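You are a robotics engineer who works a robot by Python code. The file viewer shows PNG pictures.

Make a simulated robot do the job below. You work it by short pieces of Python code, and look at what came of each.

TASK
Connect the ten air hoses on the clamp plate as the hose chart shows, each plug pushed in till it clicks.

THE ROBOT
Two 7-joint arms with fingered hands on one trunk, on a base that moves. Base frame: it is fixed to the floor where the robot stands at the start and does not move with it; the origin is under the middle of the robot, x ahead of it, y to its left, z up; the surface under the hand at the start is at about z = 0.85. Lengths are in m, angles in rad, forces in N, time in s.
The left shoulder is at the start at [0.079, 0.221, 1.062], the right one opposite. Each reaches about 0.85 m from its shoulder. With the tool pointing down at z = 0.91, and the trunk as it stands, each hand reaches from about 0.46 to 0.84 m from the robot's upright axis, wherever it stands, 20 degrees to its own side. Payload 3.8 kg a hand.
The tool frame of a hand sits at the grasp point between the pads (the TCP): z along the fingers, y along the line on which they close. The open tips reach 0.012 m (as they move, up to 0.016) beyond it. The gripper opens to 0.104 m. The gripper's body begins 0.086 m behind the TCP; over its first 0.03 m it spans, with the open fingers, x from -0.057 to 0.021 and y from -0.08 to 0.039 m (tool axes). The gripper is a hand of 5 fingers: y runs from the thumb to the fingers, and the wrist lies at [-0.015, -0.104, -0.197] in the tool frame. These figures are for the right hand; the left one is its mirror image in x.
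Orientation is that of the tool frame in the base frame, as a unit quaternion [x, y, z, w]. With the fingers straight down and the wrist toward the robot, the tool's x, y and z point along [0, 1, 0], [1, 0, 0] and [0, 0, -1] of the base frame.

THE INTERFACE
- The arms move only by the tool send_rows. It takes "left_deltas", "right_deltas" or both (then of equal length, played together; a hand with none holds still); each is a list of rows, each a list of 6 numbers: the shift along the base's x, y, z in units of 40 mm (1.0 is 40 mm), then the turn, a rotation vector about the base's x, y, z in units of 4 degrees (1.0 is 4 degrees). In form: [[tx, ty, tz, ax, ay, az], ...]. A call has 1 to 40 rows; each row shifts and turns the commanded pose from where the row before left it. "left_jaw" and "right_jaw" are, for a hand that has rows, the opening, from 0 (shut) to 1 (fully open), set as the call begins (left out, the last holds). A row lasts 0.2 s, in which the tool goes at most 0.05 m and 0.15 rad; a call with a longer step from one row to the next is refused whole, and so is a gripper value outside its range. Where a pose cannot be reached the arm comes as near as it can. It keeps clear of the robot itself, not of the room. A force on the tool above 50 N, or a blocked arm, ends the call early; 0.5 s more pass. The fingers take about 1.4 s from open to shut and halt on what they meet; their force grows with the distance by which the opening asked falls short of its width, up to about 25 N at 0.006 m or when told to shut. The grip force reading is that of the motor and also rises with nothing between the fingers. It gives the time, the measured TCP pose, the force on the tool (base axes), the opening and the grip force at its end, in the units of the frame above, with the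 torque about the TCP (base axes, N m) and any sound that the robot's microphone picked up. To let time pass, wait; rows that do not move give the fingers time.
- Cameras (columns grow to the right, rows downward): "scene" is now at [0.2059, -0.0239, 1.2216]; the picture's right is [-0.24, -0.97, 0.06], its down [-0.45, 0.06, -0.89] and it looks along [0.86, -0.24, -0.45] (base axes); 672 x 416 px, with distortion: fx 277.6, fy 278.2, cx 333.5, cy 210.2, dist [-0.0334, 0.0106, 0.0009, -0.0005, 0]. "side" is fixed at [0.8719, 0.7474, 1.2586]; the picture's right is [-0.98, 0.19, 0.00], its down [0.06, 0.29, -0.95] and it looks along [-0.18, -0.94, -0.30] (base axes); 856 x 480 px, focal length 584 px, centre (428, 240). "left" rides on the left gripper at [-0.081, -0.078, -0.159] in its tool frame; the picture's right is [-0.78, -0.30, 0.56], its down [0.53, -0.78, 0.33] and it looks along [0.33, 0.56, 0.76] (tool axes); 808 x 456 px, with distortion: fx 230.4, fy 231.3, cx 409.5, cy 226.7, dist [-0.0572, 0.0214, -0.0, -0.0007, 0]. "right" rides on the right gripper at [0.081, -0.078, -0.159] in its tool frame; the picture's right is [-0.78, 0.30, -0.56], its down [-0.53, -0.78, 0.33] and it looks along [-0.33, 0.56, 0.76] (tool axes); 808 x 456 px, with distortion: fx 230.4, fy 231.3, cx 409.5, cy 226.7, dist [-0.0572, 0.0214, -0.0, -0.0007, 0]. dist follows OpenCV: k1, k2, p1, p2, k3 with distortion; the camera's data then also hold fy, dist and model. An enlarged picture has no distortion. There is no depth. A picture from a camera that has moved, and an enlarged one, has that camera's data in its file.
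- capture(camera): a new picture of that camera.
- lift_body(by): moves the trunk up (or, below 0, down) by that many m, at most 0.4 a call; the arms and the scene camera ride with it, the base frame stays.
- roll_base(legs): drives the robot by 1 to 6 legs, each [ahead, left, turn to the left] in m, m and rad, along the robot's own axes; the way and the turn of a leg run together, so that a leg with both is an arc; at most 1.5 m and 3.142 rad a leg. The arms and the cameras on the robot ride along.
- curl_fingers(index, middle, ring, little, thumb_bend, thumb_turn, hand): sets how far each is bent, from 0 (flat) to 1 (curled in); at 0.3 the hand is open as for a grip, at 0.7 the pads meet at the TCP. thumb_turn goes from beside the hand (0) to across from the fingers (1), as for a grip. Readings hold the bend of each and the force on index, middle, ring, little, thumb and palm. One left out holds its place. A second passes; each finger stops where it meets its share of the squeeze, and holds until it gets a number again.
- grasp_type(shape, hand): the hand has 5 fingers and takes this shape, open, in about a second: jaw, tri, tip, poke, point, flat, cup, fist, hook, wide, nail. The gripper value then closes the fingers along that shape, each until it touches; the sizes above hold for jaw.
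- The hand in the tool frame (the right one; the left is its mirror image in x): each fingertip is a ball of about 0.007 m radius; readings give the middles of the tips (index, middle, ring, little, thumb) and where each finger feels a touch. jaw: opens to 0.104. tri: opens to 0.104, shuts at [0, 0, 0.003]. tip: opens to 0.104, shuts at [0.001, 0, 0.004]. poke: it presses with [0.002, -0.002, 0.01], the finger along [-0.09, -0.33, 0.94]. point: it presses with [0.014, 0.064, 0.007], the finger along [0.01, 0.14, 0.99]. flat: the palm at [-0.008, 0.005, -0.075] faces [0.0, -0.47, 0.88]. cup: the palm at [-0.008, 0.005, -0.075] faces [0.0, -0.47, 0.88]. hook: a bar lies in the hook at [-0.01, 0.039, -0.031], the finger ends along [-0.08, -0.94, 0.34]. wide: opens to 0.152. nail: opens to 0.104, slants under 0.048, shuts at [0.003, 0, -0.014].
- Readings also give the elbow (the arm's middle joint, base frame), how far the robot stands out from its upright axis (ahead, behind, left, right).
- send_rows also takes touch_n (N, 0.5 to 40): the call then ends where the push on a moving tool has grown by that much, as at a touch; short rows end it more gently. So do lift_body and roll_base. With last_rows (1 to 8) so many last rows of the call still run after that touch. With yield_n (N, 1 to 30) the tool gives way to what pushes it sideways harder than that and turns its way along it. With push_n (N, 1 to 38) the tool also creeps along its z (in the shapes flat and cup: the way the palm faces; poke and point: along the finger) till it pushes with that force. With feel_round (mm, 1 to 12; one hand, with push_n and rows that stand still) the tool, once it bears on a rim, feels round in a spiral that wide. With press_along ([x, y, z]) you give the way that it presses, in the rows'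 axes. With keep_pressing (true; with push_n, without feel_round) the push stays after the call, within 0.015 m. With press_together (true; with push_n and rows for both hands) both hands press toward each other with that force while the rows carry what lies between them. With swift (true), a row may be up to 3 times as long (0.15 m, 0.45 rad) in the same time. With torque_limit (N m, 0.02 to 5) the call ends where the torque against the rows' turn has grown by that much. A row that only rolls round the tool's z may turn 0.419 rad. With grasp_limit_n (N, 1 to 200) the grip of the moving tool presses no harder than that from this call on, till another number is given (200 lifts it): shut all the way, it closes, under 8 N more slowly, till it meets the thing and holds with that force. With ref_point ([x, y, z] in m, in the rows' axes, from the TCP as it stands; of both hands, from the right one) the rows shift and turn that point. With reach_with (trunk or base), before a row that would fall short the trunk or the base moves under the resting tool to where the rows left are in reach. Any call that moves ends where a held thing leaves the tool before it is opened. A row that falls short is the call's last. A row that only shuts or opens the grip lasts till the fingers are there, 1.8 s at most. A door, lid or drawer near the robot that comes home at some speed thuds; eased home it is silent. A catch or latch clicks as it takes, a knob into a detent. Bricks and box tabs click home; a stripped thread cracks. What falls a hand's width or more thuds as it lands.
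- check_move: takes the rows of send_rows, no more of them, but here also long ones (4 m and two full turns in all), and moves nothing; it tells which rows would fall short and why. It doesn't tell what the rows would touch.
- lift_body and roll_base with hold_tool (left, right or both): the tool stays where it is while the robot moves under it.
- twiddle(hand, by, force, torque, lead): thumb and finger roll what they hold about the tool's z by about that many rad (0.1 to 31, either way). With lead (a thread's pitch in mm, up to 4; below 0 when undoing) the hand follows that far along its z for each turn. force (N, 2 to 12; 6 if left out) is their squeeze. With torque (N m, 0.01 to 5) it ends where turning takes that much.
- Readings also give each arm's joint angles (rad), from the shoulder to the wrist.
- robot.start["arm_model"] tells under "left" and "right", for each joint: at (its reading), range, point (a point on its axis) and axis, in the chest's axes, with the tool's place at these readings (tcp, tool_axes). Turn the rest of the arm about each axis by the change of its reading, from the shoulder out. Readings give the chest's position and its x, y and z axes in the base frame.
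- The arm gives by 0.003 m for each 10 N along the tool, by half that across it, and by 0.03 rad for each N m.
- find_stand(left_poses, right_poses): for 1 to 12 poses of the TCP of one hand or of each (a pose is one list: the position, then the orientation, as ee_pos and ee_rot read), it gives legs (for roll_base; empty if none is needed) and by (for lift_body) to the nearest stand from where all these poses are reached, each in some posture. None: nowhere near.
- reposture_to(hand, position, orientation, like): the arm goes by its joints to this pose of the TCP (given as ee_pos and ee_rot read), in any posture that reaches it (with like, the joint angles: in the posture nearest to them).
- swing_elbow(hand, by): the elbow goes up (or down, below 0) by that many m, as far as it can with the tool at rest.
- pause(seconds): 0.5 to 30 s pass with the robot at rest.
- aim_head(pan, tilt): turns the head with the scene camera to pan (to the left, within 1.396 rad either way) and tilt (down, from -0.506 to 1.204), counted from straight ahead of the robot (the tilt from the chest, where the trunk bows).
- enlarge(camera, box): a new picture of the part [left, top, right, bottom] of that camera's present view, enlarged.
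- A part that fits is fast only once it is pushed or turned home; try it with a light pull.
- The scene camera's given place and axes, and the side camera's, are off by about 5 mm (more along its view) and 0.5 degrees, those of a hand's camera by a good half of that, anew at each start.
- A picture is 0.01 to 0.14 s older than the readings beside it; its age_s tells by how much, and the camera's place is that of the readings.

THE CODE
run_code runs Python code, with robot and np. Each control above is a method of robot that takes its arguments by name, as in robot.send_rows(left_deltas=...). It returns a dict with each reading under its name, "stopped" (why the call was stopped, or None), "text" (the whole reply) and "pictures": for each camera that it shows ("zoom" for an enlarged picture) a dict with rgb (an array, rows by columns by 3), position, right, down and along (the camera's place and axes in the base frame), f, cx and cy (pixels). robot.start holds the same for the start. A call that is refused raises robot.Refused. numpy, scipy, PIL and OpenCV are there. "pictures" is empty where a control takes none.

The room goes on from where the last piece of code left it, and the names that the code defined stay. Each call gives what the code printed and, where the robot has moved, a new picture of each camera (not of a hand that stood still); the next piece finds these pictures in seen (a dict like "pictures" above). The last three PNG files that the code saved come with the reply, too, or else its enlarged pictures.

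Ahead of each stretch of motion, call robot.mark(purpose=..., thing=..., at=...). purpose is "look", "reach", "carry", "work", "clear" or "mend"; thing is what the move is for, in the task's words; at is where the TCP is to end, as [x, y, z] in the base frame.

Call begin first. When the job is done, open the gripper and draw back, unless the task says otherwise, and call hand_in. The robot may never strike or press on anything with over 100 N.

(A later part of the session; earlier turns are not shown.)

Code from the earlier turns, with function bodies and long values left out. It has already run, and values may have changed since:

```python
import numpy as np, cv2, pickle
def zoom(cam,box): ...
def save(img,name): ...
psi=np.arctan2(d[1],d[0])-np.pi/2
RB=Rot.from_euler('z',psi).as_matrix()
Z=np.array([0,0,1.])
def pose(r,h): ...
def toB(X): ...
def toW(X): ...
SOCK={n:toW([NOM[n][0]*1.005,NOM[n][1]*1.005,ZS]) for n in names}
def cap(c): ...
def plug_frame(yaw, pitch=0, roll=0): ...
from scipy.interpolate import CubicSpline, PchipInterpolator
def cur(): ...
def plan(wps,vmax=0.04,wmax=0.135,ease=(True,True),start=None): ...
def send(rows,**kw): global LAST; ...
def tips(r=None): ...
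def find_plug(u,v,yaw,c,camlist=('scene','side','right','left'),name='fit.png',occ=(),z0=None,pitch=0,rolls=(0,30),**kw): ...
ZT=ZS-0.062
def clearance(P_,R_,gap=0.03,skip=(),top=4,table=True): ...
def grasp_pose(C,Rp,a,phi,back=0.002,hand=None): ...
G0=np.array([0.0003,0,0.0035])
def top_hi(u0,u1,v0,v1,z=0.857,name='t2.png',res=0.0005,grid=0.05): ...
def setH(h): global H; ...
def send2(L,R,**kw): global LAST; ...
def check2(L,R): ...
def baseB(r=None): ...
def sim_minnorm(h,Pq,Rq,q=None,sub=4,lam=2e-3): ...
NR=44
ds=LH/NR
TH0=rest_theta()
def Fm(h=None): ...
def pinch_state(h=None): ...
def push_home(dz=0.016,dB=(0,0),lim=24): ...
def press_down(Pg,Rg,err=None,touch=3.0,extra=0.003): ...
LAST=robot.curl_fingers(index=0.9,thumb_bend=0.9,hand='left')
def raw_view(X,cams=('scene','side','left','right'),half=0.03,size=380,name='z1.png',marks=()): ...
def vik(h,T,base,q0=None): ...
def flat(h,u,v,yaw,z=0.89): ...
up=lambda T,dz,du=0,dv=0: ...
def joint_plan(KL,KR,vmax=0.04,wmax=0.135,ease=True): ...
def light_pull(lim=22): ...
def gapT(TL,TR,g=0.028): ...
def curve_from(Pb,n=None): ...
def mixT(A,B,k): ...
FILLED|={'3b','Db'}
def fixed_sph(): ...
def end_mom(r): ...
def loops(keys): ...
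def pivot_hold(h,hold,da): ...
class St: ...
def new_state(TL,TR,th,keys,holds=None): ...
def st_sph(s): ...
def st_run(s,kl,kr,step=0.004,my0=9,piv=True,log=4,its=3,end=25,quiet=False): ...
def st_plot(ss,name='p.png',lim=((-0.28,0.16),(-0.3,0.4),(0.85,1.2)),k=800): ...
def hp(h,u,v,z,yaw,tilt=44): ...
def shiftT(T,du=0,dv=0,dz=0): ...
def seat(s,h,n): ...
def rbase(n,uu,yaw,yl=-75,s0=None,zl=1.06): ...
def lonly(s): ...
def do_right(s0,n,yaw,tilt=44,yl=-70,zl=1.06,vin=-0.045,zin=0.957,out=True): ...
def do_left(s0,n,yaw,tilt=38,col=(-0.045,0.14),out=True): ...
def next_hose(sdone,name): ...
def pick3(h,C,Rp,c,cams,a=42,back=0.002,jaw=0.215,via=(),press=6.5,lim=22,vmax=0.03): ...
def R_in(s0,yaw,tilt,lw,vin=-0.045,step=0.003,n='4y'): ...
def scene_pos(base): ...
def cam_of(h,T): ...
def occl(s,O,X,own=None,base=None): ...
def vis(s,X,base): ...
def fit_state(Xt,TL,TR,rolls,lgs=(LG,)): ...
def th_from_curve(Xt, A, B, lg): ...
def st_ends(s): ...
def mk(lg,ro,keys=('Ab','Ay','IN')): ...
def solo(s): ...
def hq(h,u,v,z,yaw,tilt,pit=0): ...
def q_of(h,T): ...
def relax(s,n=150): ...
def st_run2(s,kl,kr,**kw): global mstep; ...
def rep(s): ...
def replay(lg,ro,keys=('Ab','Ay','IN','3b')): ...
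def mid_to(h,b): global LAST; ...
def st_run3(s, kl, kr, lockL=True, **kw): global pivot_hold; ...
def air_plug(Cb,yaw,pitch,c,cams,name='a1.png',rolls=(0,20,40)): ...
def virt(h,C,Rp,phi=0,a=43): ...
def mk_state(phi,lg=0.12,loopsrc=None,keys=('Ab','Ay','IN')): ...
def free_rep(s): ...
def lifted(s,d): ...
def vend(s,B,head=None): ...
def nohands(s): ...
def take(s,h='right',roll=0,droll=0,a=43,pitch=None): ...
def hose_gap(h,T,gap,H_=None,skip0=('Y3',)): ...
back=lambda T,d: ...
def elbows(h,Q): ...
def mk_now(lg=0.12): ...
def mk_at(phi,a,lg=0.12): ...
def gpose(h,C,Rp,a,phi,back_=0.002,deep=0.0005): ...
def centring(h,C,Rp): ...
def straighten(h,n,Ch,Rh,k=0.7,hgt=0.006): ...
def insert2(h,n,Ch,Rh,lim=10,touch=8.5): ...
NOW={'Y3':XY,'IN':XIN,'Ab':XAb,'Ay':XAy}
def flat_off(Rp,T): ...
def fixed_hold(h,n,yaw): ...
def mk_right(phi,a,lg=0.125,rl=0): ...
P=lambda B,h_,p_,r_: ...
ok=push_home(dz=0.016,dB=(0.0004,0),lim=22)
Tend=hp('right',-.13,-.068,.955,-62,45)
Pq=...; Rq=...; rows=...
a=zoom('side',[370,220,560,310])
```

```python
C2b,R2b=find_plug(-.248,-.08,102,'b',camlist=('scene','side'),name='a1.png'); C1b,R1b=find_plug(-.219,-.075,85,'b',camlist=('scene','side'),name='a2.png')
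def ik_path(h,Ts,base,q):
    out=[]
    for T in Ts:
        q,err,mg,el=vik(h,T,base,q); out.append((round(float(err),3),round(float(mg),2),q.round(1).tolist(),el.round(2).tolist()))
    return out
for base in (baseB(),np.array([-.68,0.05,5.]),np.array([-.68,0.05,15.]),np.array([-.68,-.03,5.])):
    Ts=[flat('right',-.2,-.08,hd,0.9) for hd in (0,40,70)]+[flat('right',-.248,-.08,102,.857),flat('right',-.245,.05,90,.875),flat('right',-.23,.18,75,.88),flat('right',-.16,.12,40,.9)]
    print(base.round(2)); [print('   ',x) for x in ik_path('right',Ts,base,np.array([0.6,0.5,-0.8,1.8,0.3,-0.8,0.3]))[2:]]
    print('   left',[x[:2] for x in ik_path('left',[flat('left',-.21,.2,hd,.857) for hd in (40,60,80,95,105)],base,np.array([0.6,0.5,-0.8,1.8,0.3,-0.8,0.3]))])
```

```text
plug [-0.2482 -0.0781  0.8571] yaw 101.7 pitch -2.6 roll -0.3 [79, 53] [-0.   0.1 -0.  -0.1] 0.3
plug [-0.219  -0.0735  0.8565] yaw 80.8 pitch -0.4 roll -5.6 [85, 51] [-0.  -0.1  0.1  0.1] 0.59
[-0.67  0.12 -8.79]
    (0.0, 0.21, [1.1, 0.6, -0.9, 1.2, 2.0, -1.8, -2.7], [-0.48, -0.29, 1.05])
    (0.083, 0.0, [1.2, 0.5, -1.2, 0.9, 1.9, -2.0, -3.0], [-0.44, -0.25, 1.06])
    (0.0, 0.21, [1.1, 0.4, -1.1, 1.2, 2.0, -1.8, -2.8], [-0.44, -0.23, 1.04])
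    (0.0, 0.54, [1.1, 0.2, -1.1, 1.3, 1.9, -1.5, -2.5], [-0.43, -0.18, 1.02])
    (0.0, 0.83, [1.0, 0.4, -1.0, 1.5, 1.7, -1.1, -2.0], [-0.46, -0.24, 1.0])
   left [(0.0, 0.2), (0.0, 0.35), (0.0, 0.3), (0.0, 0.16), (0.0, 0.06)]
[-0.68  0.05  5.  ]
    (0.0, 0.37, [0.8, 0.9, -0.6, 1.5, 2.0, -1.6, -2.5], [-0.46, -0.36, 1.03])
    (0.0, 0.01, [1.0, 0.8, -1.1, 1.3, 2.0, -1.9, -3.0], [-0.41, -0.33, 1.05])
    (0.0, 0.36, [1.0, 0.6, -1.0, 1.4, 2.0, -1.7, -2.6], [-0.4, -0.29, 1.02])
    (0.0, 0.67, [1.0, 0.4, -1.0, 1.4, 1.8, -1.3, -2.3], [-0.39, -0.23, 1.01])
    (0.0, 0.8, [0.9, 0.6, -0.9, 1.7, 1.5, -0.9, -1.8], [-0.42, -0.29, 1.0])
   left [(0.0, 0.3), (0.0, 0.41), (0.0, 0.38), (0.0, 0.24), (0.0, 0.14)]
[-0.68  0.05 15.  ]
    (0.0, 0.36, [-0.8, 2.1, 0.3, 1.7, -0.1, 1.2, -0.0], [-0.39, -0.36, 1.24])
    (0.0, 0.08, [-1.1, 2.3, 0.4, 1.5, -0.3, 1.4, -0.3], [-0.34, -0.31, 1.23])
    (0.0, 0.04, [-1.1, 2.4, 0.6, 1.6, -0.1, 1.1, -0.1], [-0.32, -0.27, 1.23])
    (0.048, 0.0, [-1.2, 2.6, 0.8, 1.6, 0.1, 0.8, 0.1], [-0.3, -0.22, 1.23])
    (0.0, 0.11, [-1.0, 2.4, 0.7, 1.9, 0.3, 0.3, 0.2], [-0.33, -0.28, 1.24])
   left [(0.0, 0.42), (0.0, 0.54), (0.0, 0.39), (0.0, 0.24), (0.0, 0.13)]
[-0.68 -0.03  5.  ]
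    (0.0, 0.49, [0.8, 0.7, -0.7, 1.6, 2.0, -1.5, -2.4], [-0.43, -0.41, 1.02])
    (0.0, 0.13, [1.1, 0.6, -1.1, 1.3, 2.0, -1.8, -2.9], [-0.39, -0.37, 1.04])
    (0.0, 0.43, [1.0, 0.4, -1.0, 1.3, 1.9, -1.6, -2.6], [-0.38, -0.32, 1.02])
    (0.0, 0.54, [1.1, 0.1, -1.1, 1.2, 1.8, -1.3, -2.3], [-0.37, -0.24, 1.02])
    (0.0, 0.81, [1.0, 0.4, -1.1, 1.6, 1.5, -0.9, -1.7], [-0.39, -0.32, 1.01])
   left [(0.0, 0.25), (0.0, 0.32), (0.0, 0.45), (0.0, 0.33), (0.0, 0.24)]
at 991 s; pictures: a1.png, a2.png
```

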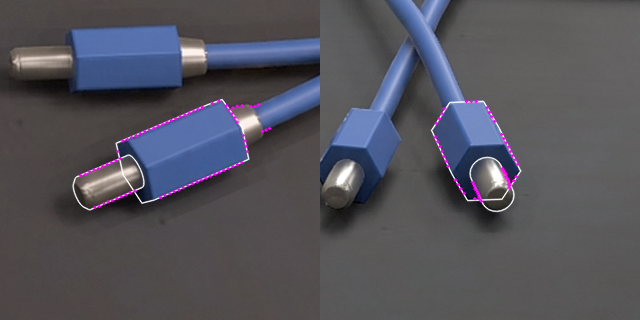

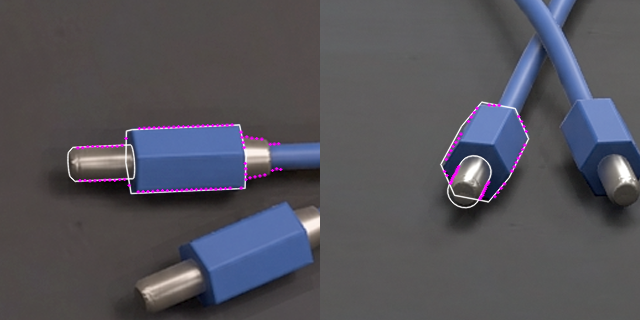

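```python
from scipy.optimize import minimize
K0=np.linalg.norm(TH0,axis=1)[1:NR]*1.06
def flat_sim(P2,h2,Xinit,path,mu=0.5,W=200,w=389,step=0.004):
    """planar hose, s=0 at the held plug's rear; phi = direction of each segment; a 3 cm plug at the free end"""
    phi=np.unwrap(np.arctan2(*np.diff(Xinit,axis=0).T[::-1])); sg=np.sign(phi[-1]-phi[0]); L=np.r_[np.full(NR,ds)]; wt=np.r_[np.full(NR,w*ds),W]*mu
    def pts(phi,P): 
        X=P+np.cumsum(np.c_[np.cos(phi),np.sin(phi)]*ds,0); return np.vstack([X,X[-1]+0.017*np.array([np.cos(phi[-1]),np.sin(phi[-1])])])
    keys=np.array([[*P2,h2]]+path,float); seg=np.maximum(np.linalg.norm(np.diff(keys[:,:2],axis=0),axis=1),np.radians(abs(np.diff(keys[:,2])))*0.08); s=np.r_[0,np.cumsum(seg)]
    f=PchipInterpolator(s,keys); off=np.round((phi[0]-np.radians(h2+180))/(2*np.pi))*2*np.pi; out=[]; M=[]
    hd=np.radians(h2); Xp=pts(phi,np.array(P2)-0.013*np.array([np.cos(hd),np.sin(hd)])); ts=np.linspace(0,s[-1],int(s[-1]/step))
    for t in ts:
        u,v,hd=f(t); hd=np.radians(hd); P=np.array([u,v])-0.013*np.array([np.cos(hd),np.sin(hd)]); p0=hd+np.pi+off
        def E_(ph):
            k=np.diff(ph)-sg*K0; k0=ph[0]-p0; e=0.5*(k@k)/ds+k0*k0/ds; g=np.zeros(NR); g[1:]+=k/ds; g[:-1]-=k/ds; g[0]+=2*k0/ds
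            D=pts(ph,P)-Xp; n=np.sqrt((D*D).sum(1)+0.0002**2); e+=wt@n; F=D*(wt/n)[:,None]; Fc=np.cumsum(F[::-1],0)[::-1]; nn=np.c_[-np.sin(ph),np.cos(ph)]
            g+=(Fc[:NR]*nn).sum(1)*ds; g[-1]+=0.017*F[-1]@nn[-1]; return e,g
        phi=minimize(E_,phi,jac=True,method='L-BFGS-B',options=dict(maxiter=300)).x; Xp=pts(phi,P); M.append(2*(phi[0]-p0)/ds); out.append((t,np.vstack([P,Xp]),phi[-1]))
    sn=[min(out,key=lambda o:abs(o[0]-t)) for t in s]; return sn,np.array(M)
def draw_flat(snaps,name='a1.png',k=900):
    tiles=[]
    for sn in snaps:
        im=np.full((int(.5*k),int(.8*k),3),255,np.uint8); px=lambda b:(int((.42-b[1])*k),int((.05-b[0])*k))
        cv2.line(im,px([-.038,.4]),px([-.038,-.4]),(150,150,150),1); cv2.line(im,px([-.395,.4]),px([-.395,-.4]),(150,150,150),1)
        for kk,X in NOW.items():
            for b in toB(X):
                if b[2]<0.97: cv2.circle(im,px(b),1,(120,120,120),-1)
        cv2.line(im,px([-.09,-.22]),px([-.34,-.22]),(0,160,0),2)
        for i,(t,X,ph) in enumerate(sn):
            c=tuple(int(x) for x in 255*np.array(colorsys.hsv_to_rgb(i/len(sn)*0.85,1,0.85))); cv2.polylines(im,[np.array([px(b) for b in X])],False,c,2,cv2.LINE_AA); cv2.circle(im,px(X[0]),6,c,-1); cv2.circle(im,px(X[-1]),6,c,1)
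        tiles.append(im)
    save(np.vstack([np.hstack(tiles[i:i+2]) for i in range(0,len(tiles),2)]),name)
import colorsys
Xi=toB(curve_from([[-.2456,-.091,.852],[-.229,-.145,.852],[-.212,-.22,.852],[-.206,-.29,.852],[-.228,-.329,.852],[-.251,-.30,.852],[-.243,-.22,.852],[-.231,-.145,.852],[-.221,-.086,.852]],n=45))[:,:2]
snaps=[]
for path in ([[-.25,.06,95],[-.24,.21,85],[-.17,.17,45],[-.11,.03,5],[-.11,-.06,-25]],[[-.25,.06,95],[-.235,.16,85],[-.16,.10,45],[-.10,-.02,10],[-.10,-.08,-10]]):
    for mu in (0.3,0.8):
        sn,M=flat_sim([-.248,-.078],101.7,Xi,path,mu=mu); snaps.append(sn); X=sn[-1][1]; print(mu,'M',M[::12].round().astype(int).tolist(),'plug1',X[-1].round(3),'hd %.0f'%((np.degrees(sn[-1][2])+180)%360-180),'U',X[22].round(3))
draw_flat(snaps)
```

```text
length 0.508
0.3 M [1, -1, -1, -1, -2, -2, -2, 1, 3, 2, 0, 0, 1] plug1 [-0.157  0.157] hd 39 U [-0.372 -0.009]
0.8 M [2, -1, -1, -2, -4, -10, -10, -8, -7, -8, -9, -8, -5] plug1 [-0.146  0.024] hd -56 U [-0.36   0.043]
0.3 M [1, -1, -1, -1, -2, -1, 1, 2, 1, 0, 0] plug1 [-0.181  0.122] hd 52 U [-0.367 -0.076]
0.8 M [2, -2, -1, -2, -4, -6, -5, -4, -4, -4, -3] plug1 [-0.156  0.047] hd -2 U [-0.368 -0.08 ]
at 991 s; pictures: a1.png
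```

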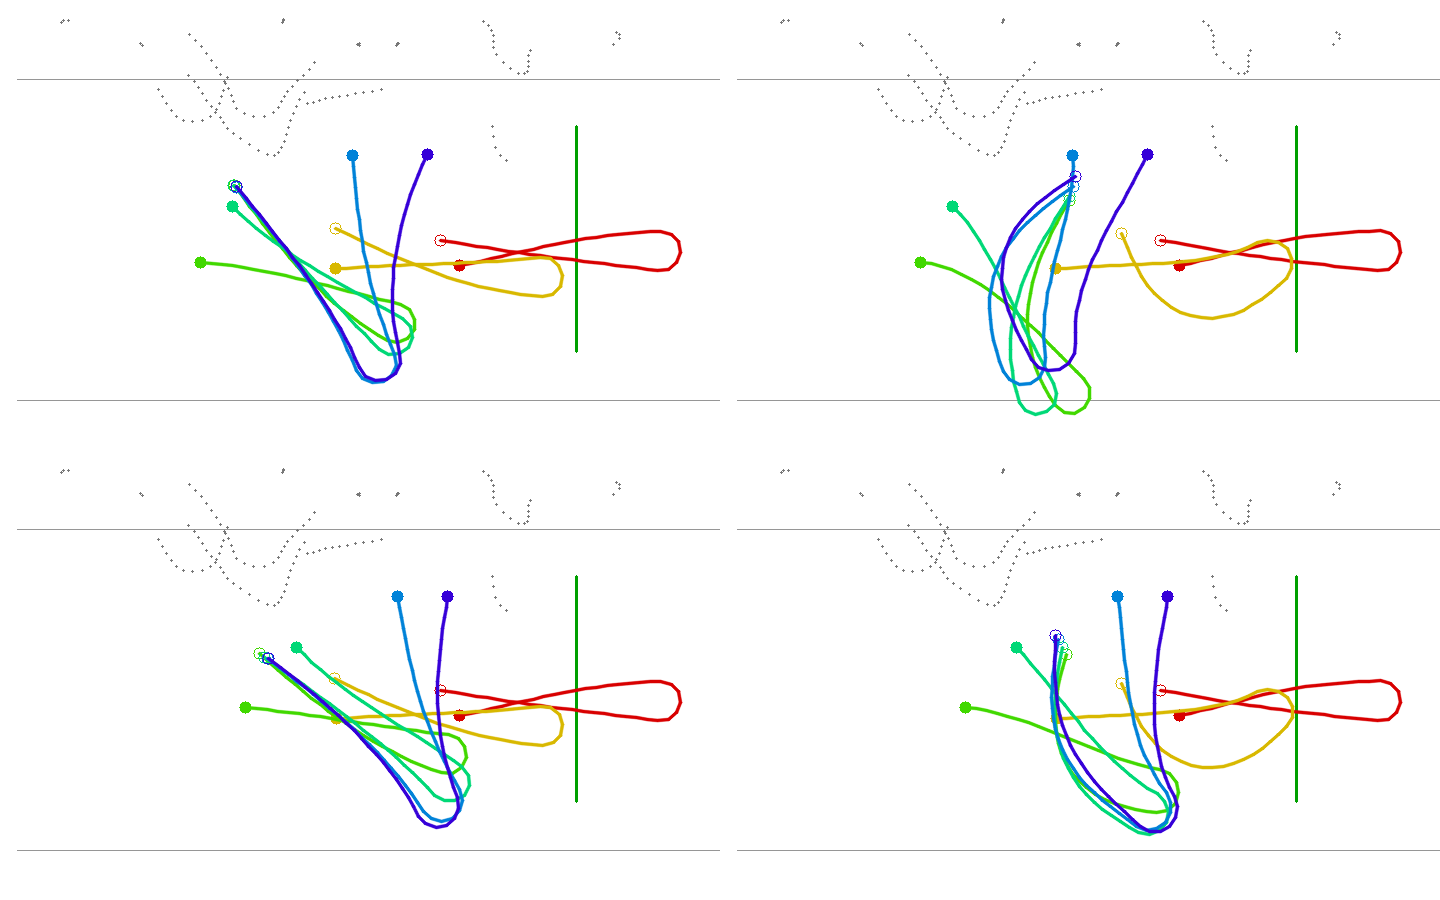

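```python
def pin_pose(h,C,hd,a,z=None,fwd=0.0215):
    Rp=plug_frame(psi+np.radians(hd),0,0); C=np.array(C,float)
    T=grasp_pose(C,Rp,a,0,-fwd,h); return T
d2=R2b[:,2]; Cpin=C2b.copy(); Cpin[2]=ZT+0.0085
for a in (65,75,85):
    T=pin_pose('left',Cpin,101.7,a)
    for base in (baseB(),np.array([-.68,.05,-5.]),np.array([-.68,.0,-8.])):
        print(a,base.round(2),ik_path('left',[T,pin_pose('left',toW([-.24,.2,.86]),85,a),pin_pose('left',toW([-.11,-.06,.86]),-15,a-10)],base,np.array(LAST['left_joint angles'])))
setH('left'); print(clearance(*pin_pose('left',Cpin,101.7,75),0.014,top=3))
```

```text
65 [-0.67  0.12 -8.79] [(0.02, 0.0, [1.2, -0.3, -1.4, 1.1, 0.4, -2.0, 1.4], [-0.38, 0.18, 1.05]), (0.0, 0.16, [1.2, 0.8, -1.5, 2.2, 0.4, -1.8, 1.2], [-0.37, 0.49, 1.07]), (0.0, 0.7, [1.2, 0.3, -1.3, 1.3, 1.2, -0.7, -1.0], [-0.33, 0.34, 1.06])]
65 [-0.68  0.05 -5.  ] [(0.03, 0.0, [0.7, -0.3, -1.0, 1.4, -0.5, -2.0, 0.9], [-0.46, 0.14, 0.96]), (0.0, 0.23, [0.3, 0.6, -0.6, 2.3, -0.1, -1.8, 0.5], [-0.54, 0.4, 0.93]), (0.0, 0.74, [1.1, 0.3, -1.1, 1.4, 1.2, -0.8, -1.2], [-0.37, 0.32, 1.02])]
65 [-0.68  0.   -8.  ] [(0.002, 0.0, [0.5, -0.2, -0.8, 1.6, -0.8, -2.0, 0.7], [-0.51, 0.11, 0.92]), (0.0, 0.15, [0.0, 0.5, -0.2, 2.4, -0.1, -1.7, 0.3], [-0.58, 0.35, 0.92]), (0.0, 0.92, [1.0, 0.5, -1.0, 1.5, 1.2, -0.9, -1.2], [-0.38, 0.31, 1.01])]
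75 [-0.67  0.12 -8.79] [(0.005, 0.0, [1.1, -0.2, -1.4, 1.3, 0.3, -2.0, 1.5], [-0.37, 0.21, 1.02]), (0.0, 0.21, [1.0, 0.9, -1.3, 2.3, 0.4, -1.7, 1.2], [-0.41, 0.52, 1.06]), (0.0, 0.6, [1.2, 0.2, -1.2, 1.1, 1.3, -0.9, -1.1], [-0.33, 0.32, 1.06])]
75 [-0.68  0.05 -5.  ] [(0.026, 0.0, [0.9, -0.1, -1.2, 1.6, -0.0, -2.0, 1.2], [-0.42, 0.2, 0.97]), (0.0, 0.2, [0.7, 1.0, -1.0, 2.3, 0.4, -1.6, 1.0], [-0.48, 0.49, 1.04]), (0.0, 0.67, [1.2, 0.3, -1.2, 1.2, 1.4, -0.9, -1.2], [-0.35, 0.3, 1.05])]
75 [-0.68  0.   -8.  ] [(0.003, 0.0, [0.5, -0.1, -0.8, 1.8, -0.5, -2.0, 0.8], [-0.49, 0.15, 0.91]), (0.0, 0.13, [0.1, 1.0, -0.3, 2.4, 0.3, -1.5, 0.8], [-0.55, 0.45, 1.01]), (0.0, 0.87, [1.1, 0.5, -1.0, 1.4, 1.4, -1.0, -1.2], [-0.36, 0.29, 1.03])]
85 [-0.67  0.12 -8.79] [(0.0, 0.05, [1.0, -0.1, -1.3, 1.5, 0.2, -2.0, 1.5], [-0.38, 0.24, 1.0]), (0.0, 0.17, [0.8, 1.0, -1.1, 2.3, 0.4, -1.5, 1.2], [-0.44, 0.54, 1.05]), (0.0, 0.47, [1.3, 0.1, -1.2, 0.9, 1.5, -1.0, -1.2], [-0.33, 0.28, 1.07])]
85 [-0.68  0.05 -5.  ] [(0.0, 0.04, [0.9, 0.0, -1.2, 1.7, 0.0, -2.0, 1.4], [-0.41, 0.23, 0.97]), (0.0, 0.18, [0.7, 1.1, -0.9, 2.3, 0.5, -1.4, 1.1], [-0.51, 0.51, 1.06]), (0.0, 0.56, [1.2, 0.2, -1.1, 1.0, 1.5, -1.1, -1.2], [-0.35, 0.26, 1.06])]
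85 [-0.68  0.   -8.  ] [(0.0, 0.02, [0.6, 0.2, -1.0, 1.9, -0.1, -2.0, 1.2], [-0.44, 0.21, 0.93]), (0.0, 0.13, [0.2, 1.4, -0.5, 2.4, 0.6, -1.2, 1.1], [-0.53, 0.49, 1.12]), (0.0, 0.78, [1.2, 0.4, -1.0, 1.2, 1.5, -1.1, -1.2], [-0.35, 0.26, 1.05])]
[(0.0005, 'table', 'idxT'), (0.0178, 'table', 'th1'), (0.174, 'plate', 'idx2')]
at 991 s; pictures: none, as the robot has not moved
```

```python
def pin_pose_r(CB,hd,tilt,fwd=0.0215):
    # right hand, fingers' side to the right of the pin's heading; tilt>0 leans the hand back over the hose
    p=np.array(CB,float)+fwd*np.array([np.cos(np.radians(hd)),np.sin(np.radians(hd)),0]); return hp('right',*p,hd-90,tilt)
b0=baseB()
for a in (95,105): print('left',a,ik_path('left',[pin_pose('left',Cpin,101.7,a),pin_pose('left',toW([-.24,.2,.86]),85,a)],b0,np.array(LAST['left_joint angles'])))
for tl in (15,30):
    Ts=[pin_pose_r([-.248,-.078,.8575],101.7,tl),pin_pose_r([-.24,.18,.86],85,tl),pin_pose_r([-.16,.12,.88],45,tl),pin_pose_r([-.11,-.05,.86],0,tl)]
    print('right',tl); [print('   ',x) for x in ik_path('right',Ts,b0,np.array(LAST['right_joint angles']))]; setH('right'); print(clearance(*Ts[0],0.014,top=3),[gapT(pose(LAST,'left'),T,0.015) for T in Ts])
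```

```text
left 95 [(0.0, 0.15, [0.8, -0.0, -1.2, 1.7, 0.0, -1.9, 1.5], [-0.4, 0.27, 0.97]), (0.0, 0.14, [0.6, 1.1, -0.9, 2.4, 0.5, -1.3, 1.2], [-0.47, 0.56, 1.05])]
left 105 [(0.0, 0.28, [0.7, 0.1, -1.1, 1.8, -0.1, -1.7, 1.5], [-0.43, 0.29, 0.94]), (0.0, 0.14, [0.4, 1.2, -0.7, 2.4, 0.6, -1.1, 1.3], [-0.5, 0.58, 1.06])]
right 15
    (0.0, 0.37, [0.7, 1.0, -0.9, 2.1, 0.9, -1.0, 0.7], [-0.59, -0.36, 1.04])
    (0.0, 0.53, [0.9, 0.2, -1.3, 1.8, 0.3, -1.5, 1.4], [-0.45, -0.16, 0.98])
    (0.0, 0.25, [1.1, 0.0, -1.3, 1.5, 0.3, -1.8, 1.9], [-0.42, -0.13, 1.02])
    (0.0, 0.09, [1.1, 0.1, -1.1, 1.2, 0.2, -1.9, 2.2], [-0.41, -0.15, 1.03])
[(0.0007, 'table', 'idxT'), (0.0189, 'table', 'th1'), (0.1709, 'plate', 'mid2')] [(0.228, 'wristE', 'camE'), (0.111, 'wristE', 'wristE'), (0.023, 'lit0', 'camE'), (0.112, 'th1', 'wristE')]
right 30
    (0.0, 0.47, [0.6, 1.1, -0.8, 2.0, 1.2, -0.8, 0.5], [-0.61, -0.36, 1.04])
    (0.0, 0.58, [0.7, 0.3, -1.1, 1.9, 0.2, -1.2, 1.4], [-0.5, -0.19, 0.95])
    (0.0, 0.42, [0.7, 0.1, -1.0, 1.7, -0.1, -1.6, 1.8], [-0.48, -0.13, 0.95])
    (0.0, 0.23, [0.7, -0.0, -0.7, 1.4, -0.5, -1.8, 2.1], [-0.48, -0.11, 0.95])
[(0.0008, 'table', 'idxT'), (0.0172, 'table', 'th1'), (0.1677, 'plate', 'mid2')] [(0.262, 'wristE', 'camE'), (0.113, 'wrist0', 'camE'), (0.048, 'palmE', 'camE'), (0.136, 'wristT', 'wristE')]
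at 991 s; pictures: none, as the robot has not moved
```

```python
Tp=pin_pose_r([-.2482,-.0781,ZT+0.0088],101.7,28); hv=up(Tp,0.012)
kr=[hp('right',-.12,-.066,.953,-60,44),hp('right',-.20,-.06,.94,-25,36),hv]; kl=[mixT(pose(LAST,'left'),hp('left',-.11,.33,1.08,-55,44),k) for k in (.3,.65,1)]
o=joint_plan([pose(LAST,'left')]+kl,[pose(LAST,'right')]+kr,vmax=0.028,wmax=0.125)
for h,oo in zip(('left','right'),o):
    setH(h); Q=sim_minnorm(h,oo[1],oo[2]); print(h,len(oo[0]),'q6 %.2f..%.2f q4 %.2f'%(Q[:,5].min(),Q[:,5].max(),Q[:,3].max()),Q[-1].round(2),elbows(h,Q)[0][-1].round(2))
print([hose_gap('right',T,0.015,{'3b':NOW['3b']})['3b'][0] for T in zip(o[1][1],o[1][2])])
if check2(o[0][0],o[1][0]):
    robot.mark(purpose='reach',thing='blue hose for valve 4 - clamp B',at=[float(x) for x in Tp[0]])
    send2(o[0][0]+[[0]*6],o[1][0]+[[0]*6],right_jaw=0.145)
    setH('right'); print((cur()[0]-hv[0])@RB); raw_view(C2b+R2b[:,2]*0.0215,cams=('scene','side','right'),half=0.04,size=460,name='a2.png',marks=list(tips())+[Tp[0]+Tp[1]@G0])
```

```text
left 16 q6 -1.96..-1.81 q4 2.31 [ 0.51  0.42  0.04  2.31  0.09 -1.81  1.43] [-0.45  0.43  0.94]
right 16 q6 -1.49..-0.86 q4 2.24 [ 0.54  1.02 -0.7   2.08  1.16 -0.86  0.56] [-0.61 -0.36  1.03]
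[-8, 1, 11, 18, 25, 32, 39, 46, 52, 58, 62, 64, 67, 71, 76, 78]
16 rows: ['every row is in reach']
t 995.2 stop: None []
   L [-0.1124  0.3301  1.0811] F [-0.3  0.4 -0.3] gap 0.0245 ff [0.0, 0.1, 0.0, 0.1, 0.1, 0.0] q [ 0.51  0.42  0.04  2.31  0.09 -1.81  1.42] elb [-0.45  0.43  0.94]
   R [-0.2528 -0.0572  0.8741] F [-0.4  0.6  0.3] gap 0.0149 ff [0.0, 0.0, 0.0, 0.0, 0.0, 0.0] q [ 0.52  1.   -0.67  2.09  1.14 -0.89  0.57] elb [-0.61 -0.36  1.03]
[-0.0006  0.0017  0.0016]
at 995 s; pictures: scene, right, left, side, a2.png
```

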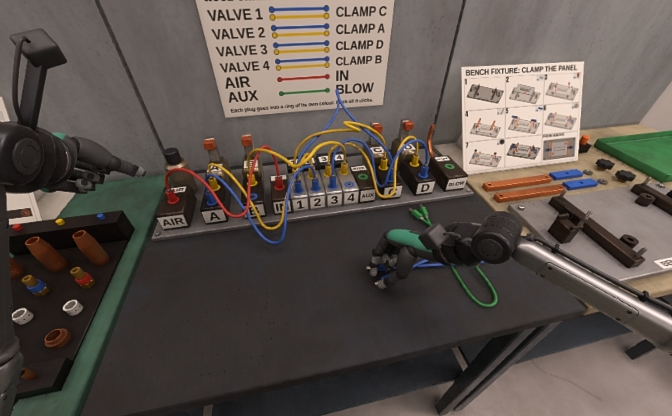

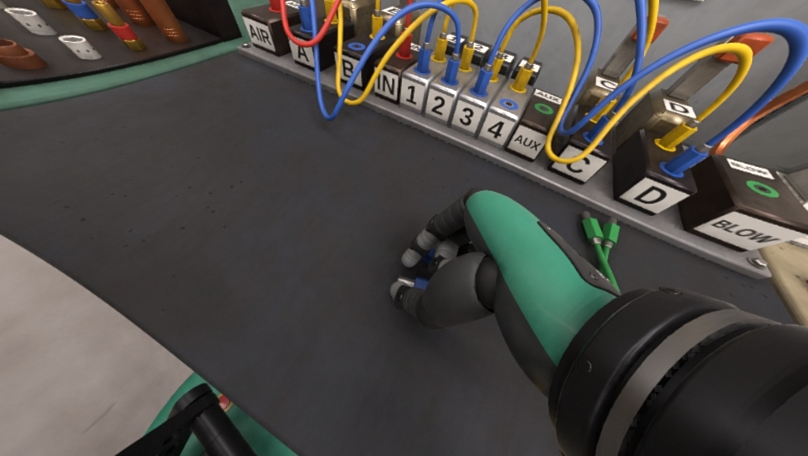

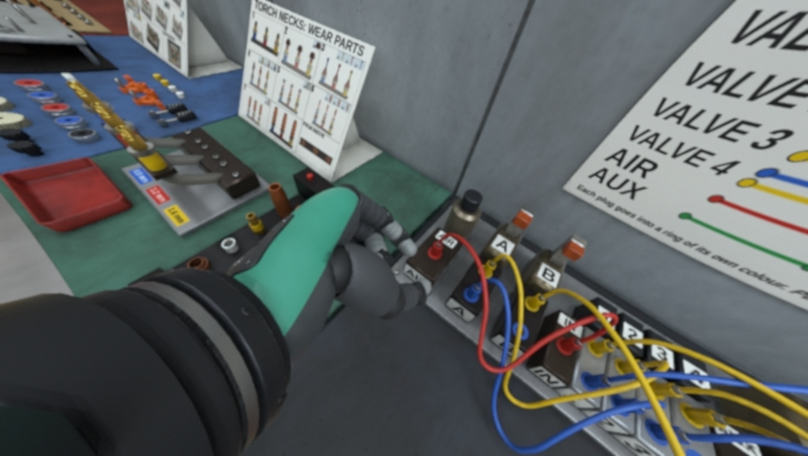

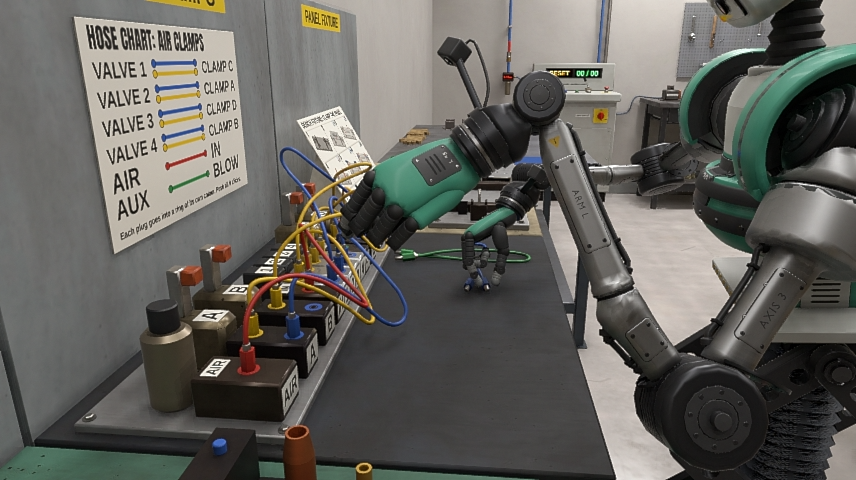

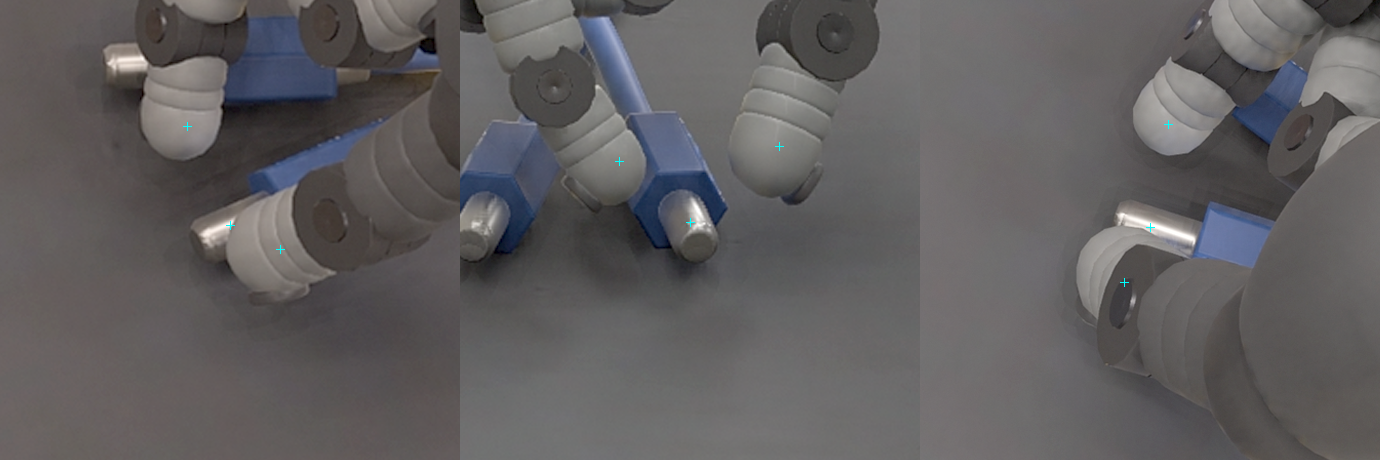

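```python
setH('right'); err=cur()[0]-hv[0]
e,T=press_down(shiftT(Tp,0,-.0008,-.0005)[0],Tp[1],err,touch=4.5,extra=0.003)
if abs(e[0])<0.003 and abs(e[1])<0.003 and T[:,2].max()<ZT+0.013:
    send([[0]*6]*6,jaw=0.0,grasp_limit_n=8); pinch_state(); print(toB(tips()).round(4),LAST['right_touch'])
raw_view(C2b+R2b[:,2]*0.0215,cams=('scene','side','right'),half=0.03,size=460,name='a2.png',marks=[tips().mean(0)])
```

```text
t 996.7 stop: stopped in row 5 (right hand): the force on the tool changed by as much as was asked; the commanded pose now lies on the row's line, as far along as the tool got | tcpB [-0.2516 -0.0593  0.862 ] F [ 0.1 -0.6  0.9] gap 0.015 ff [0.2, 0.0, 0.0, 0.0, 1.4, 0.1] q [ 0.51  1.   -0.68  2.06  1.15 -0.87  0.53] []
  off [0.0006 0.0004 0.002 ] tips [[-0.2387, -0.0539, 0.8584], [-0.2672, -0.0601, 0.8599]]
t 998.5 stop: None | tcpB [-0.2516 -0.0593  0.8622] F [-0.4 -0.2  1.6] gap 0.0033 ff [3.2, 0.0, 0.0, 0.1, 3.3, 0.0] q [ 0.51  1.   -0.68  2.06  1.15 -0.86  0.53] []
   right pinch: tips dx -0.0002 dy 0.0186 dz 0.0016 force 3.2 3.3
[[-0.2445 -0.0551  0.8586]
 [-0.2626 -0.0595  0.8601]] [[-0.0003, 0.0028, 0.0049], None, None, None, [-0.0011, -0.005, 0.0049]]
at 999 s; pictures: scene, right, side, a2.png
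```

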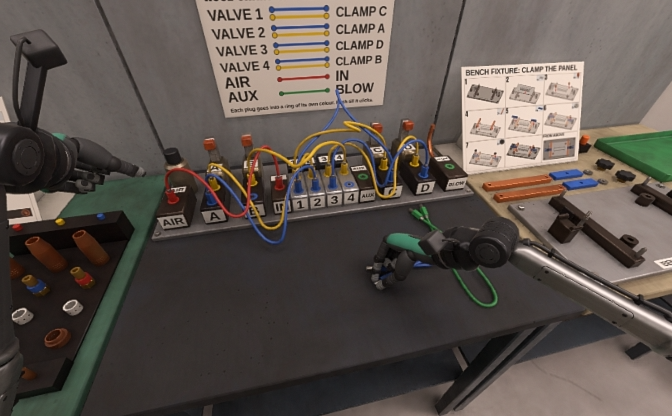

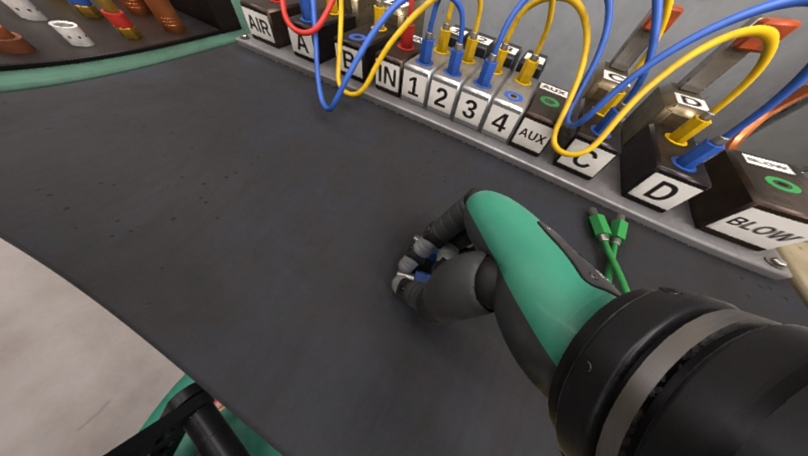

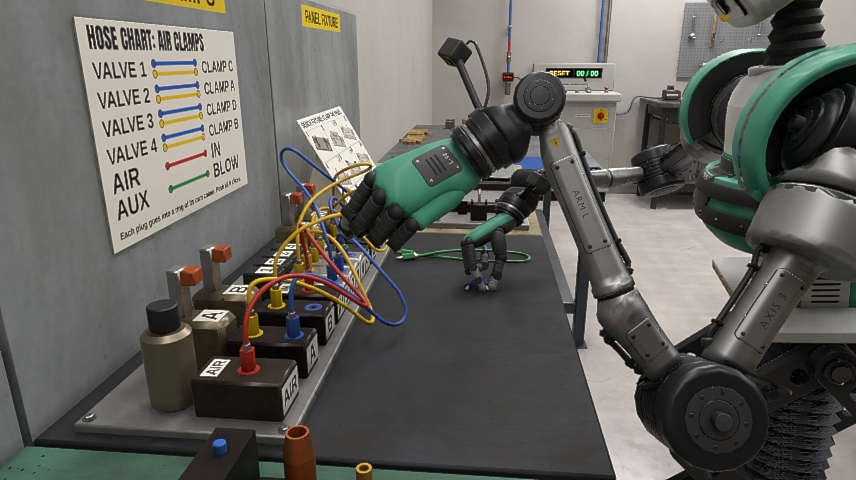

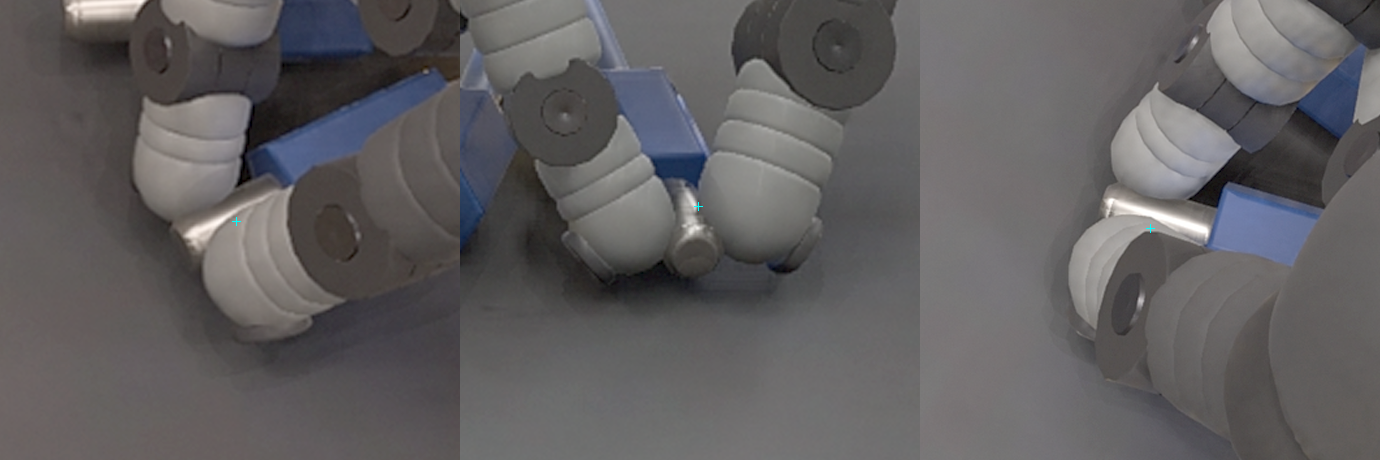

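```python
zd=ZT+0.0125
ks=[pin_pose_r([-.251,-.06,zd],101,28),pin_pose_r([-.252,.06,zd],96,28),pin_pose_r([-.24,.18,zd],86,28)]
robot.mark(purpose='carry',thing='blue hose: out from under the green hose, legs spread',at=[float(x) for x in pin_pose_r([-.11,-.06,zd],-10,28)[0]])
setH('right'); rows,Pq,Rq=plan(ks,vmax=0.025); print(min(gapT(pose(LAST,'left'),T,0.015) for T in zip(Pq,Rq))); send(rows,jaw=0.0,grasp_limit_n=8); pinch_state()
top_hi(-.40,-.03,-.35,.30,name='a2.png',res=0.0008)
```

```text
(0.143, 'wrist0', 'camE')
t 999.8 stop: stopped in row 5 (right hand): the held thing left the tool; the commanded pose is now the measured one | tcpB [-0.2542 -0.0136  0.8649] F [-0.1 -0.5  0.9] gap 0.0 ff [0.0, 0.1, 0.0, 0.0, 0.0, 0.0] q [ 0.52  0.88 -0.73  2.12  0.93 -0.94  0.73] []
   right pinch: tips dx 0.0007 dy 0.0136 dz 0.0004 force 0.0 0.0
at 1000 s; pictures: scene, right, side, a2.png
```

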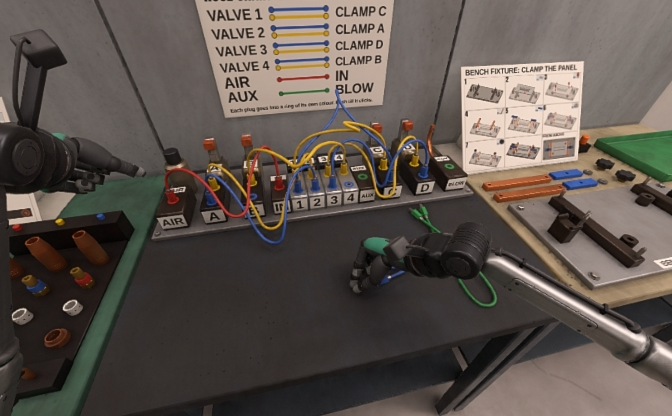

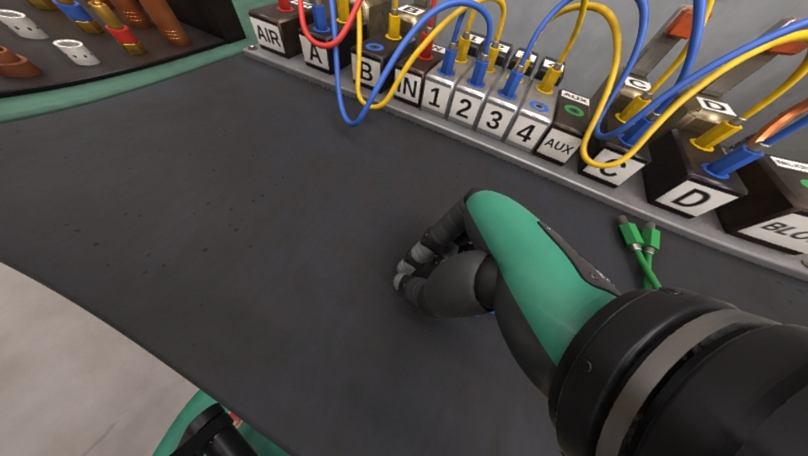

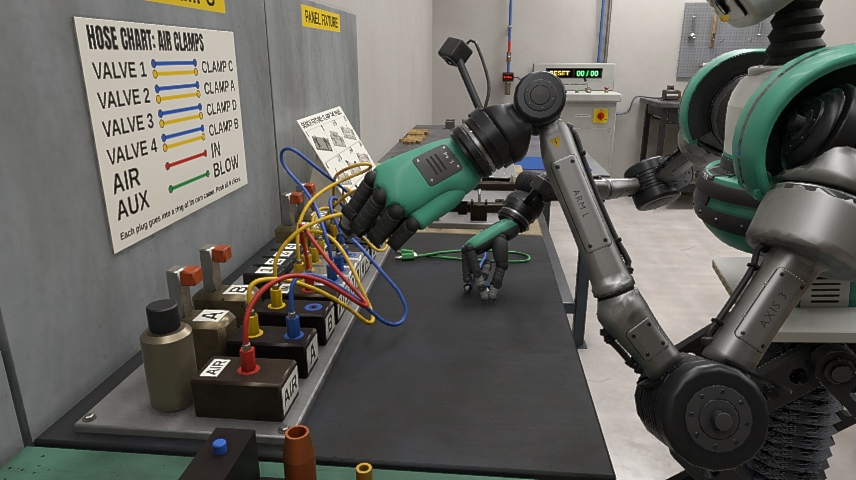

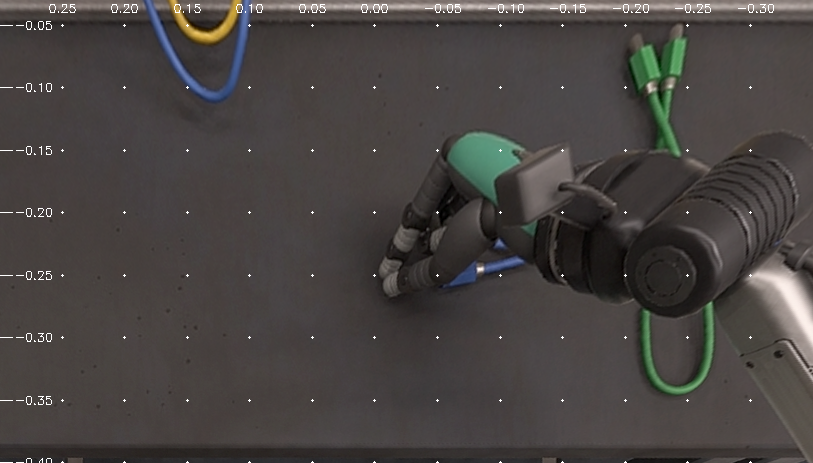

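```python
import inspect, time
for c in ['scene','side','right']:
    p=cap(c); save(cv2.resize(p['rgb'],None,fx=1.6,fy=1.6,interpolation=cv2.INTER_CUBIC),c+'.png')
```

```text
at 1000 s; pictures: scene.png, side.png, right.png
```

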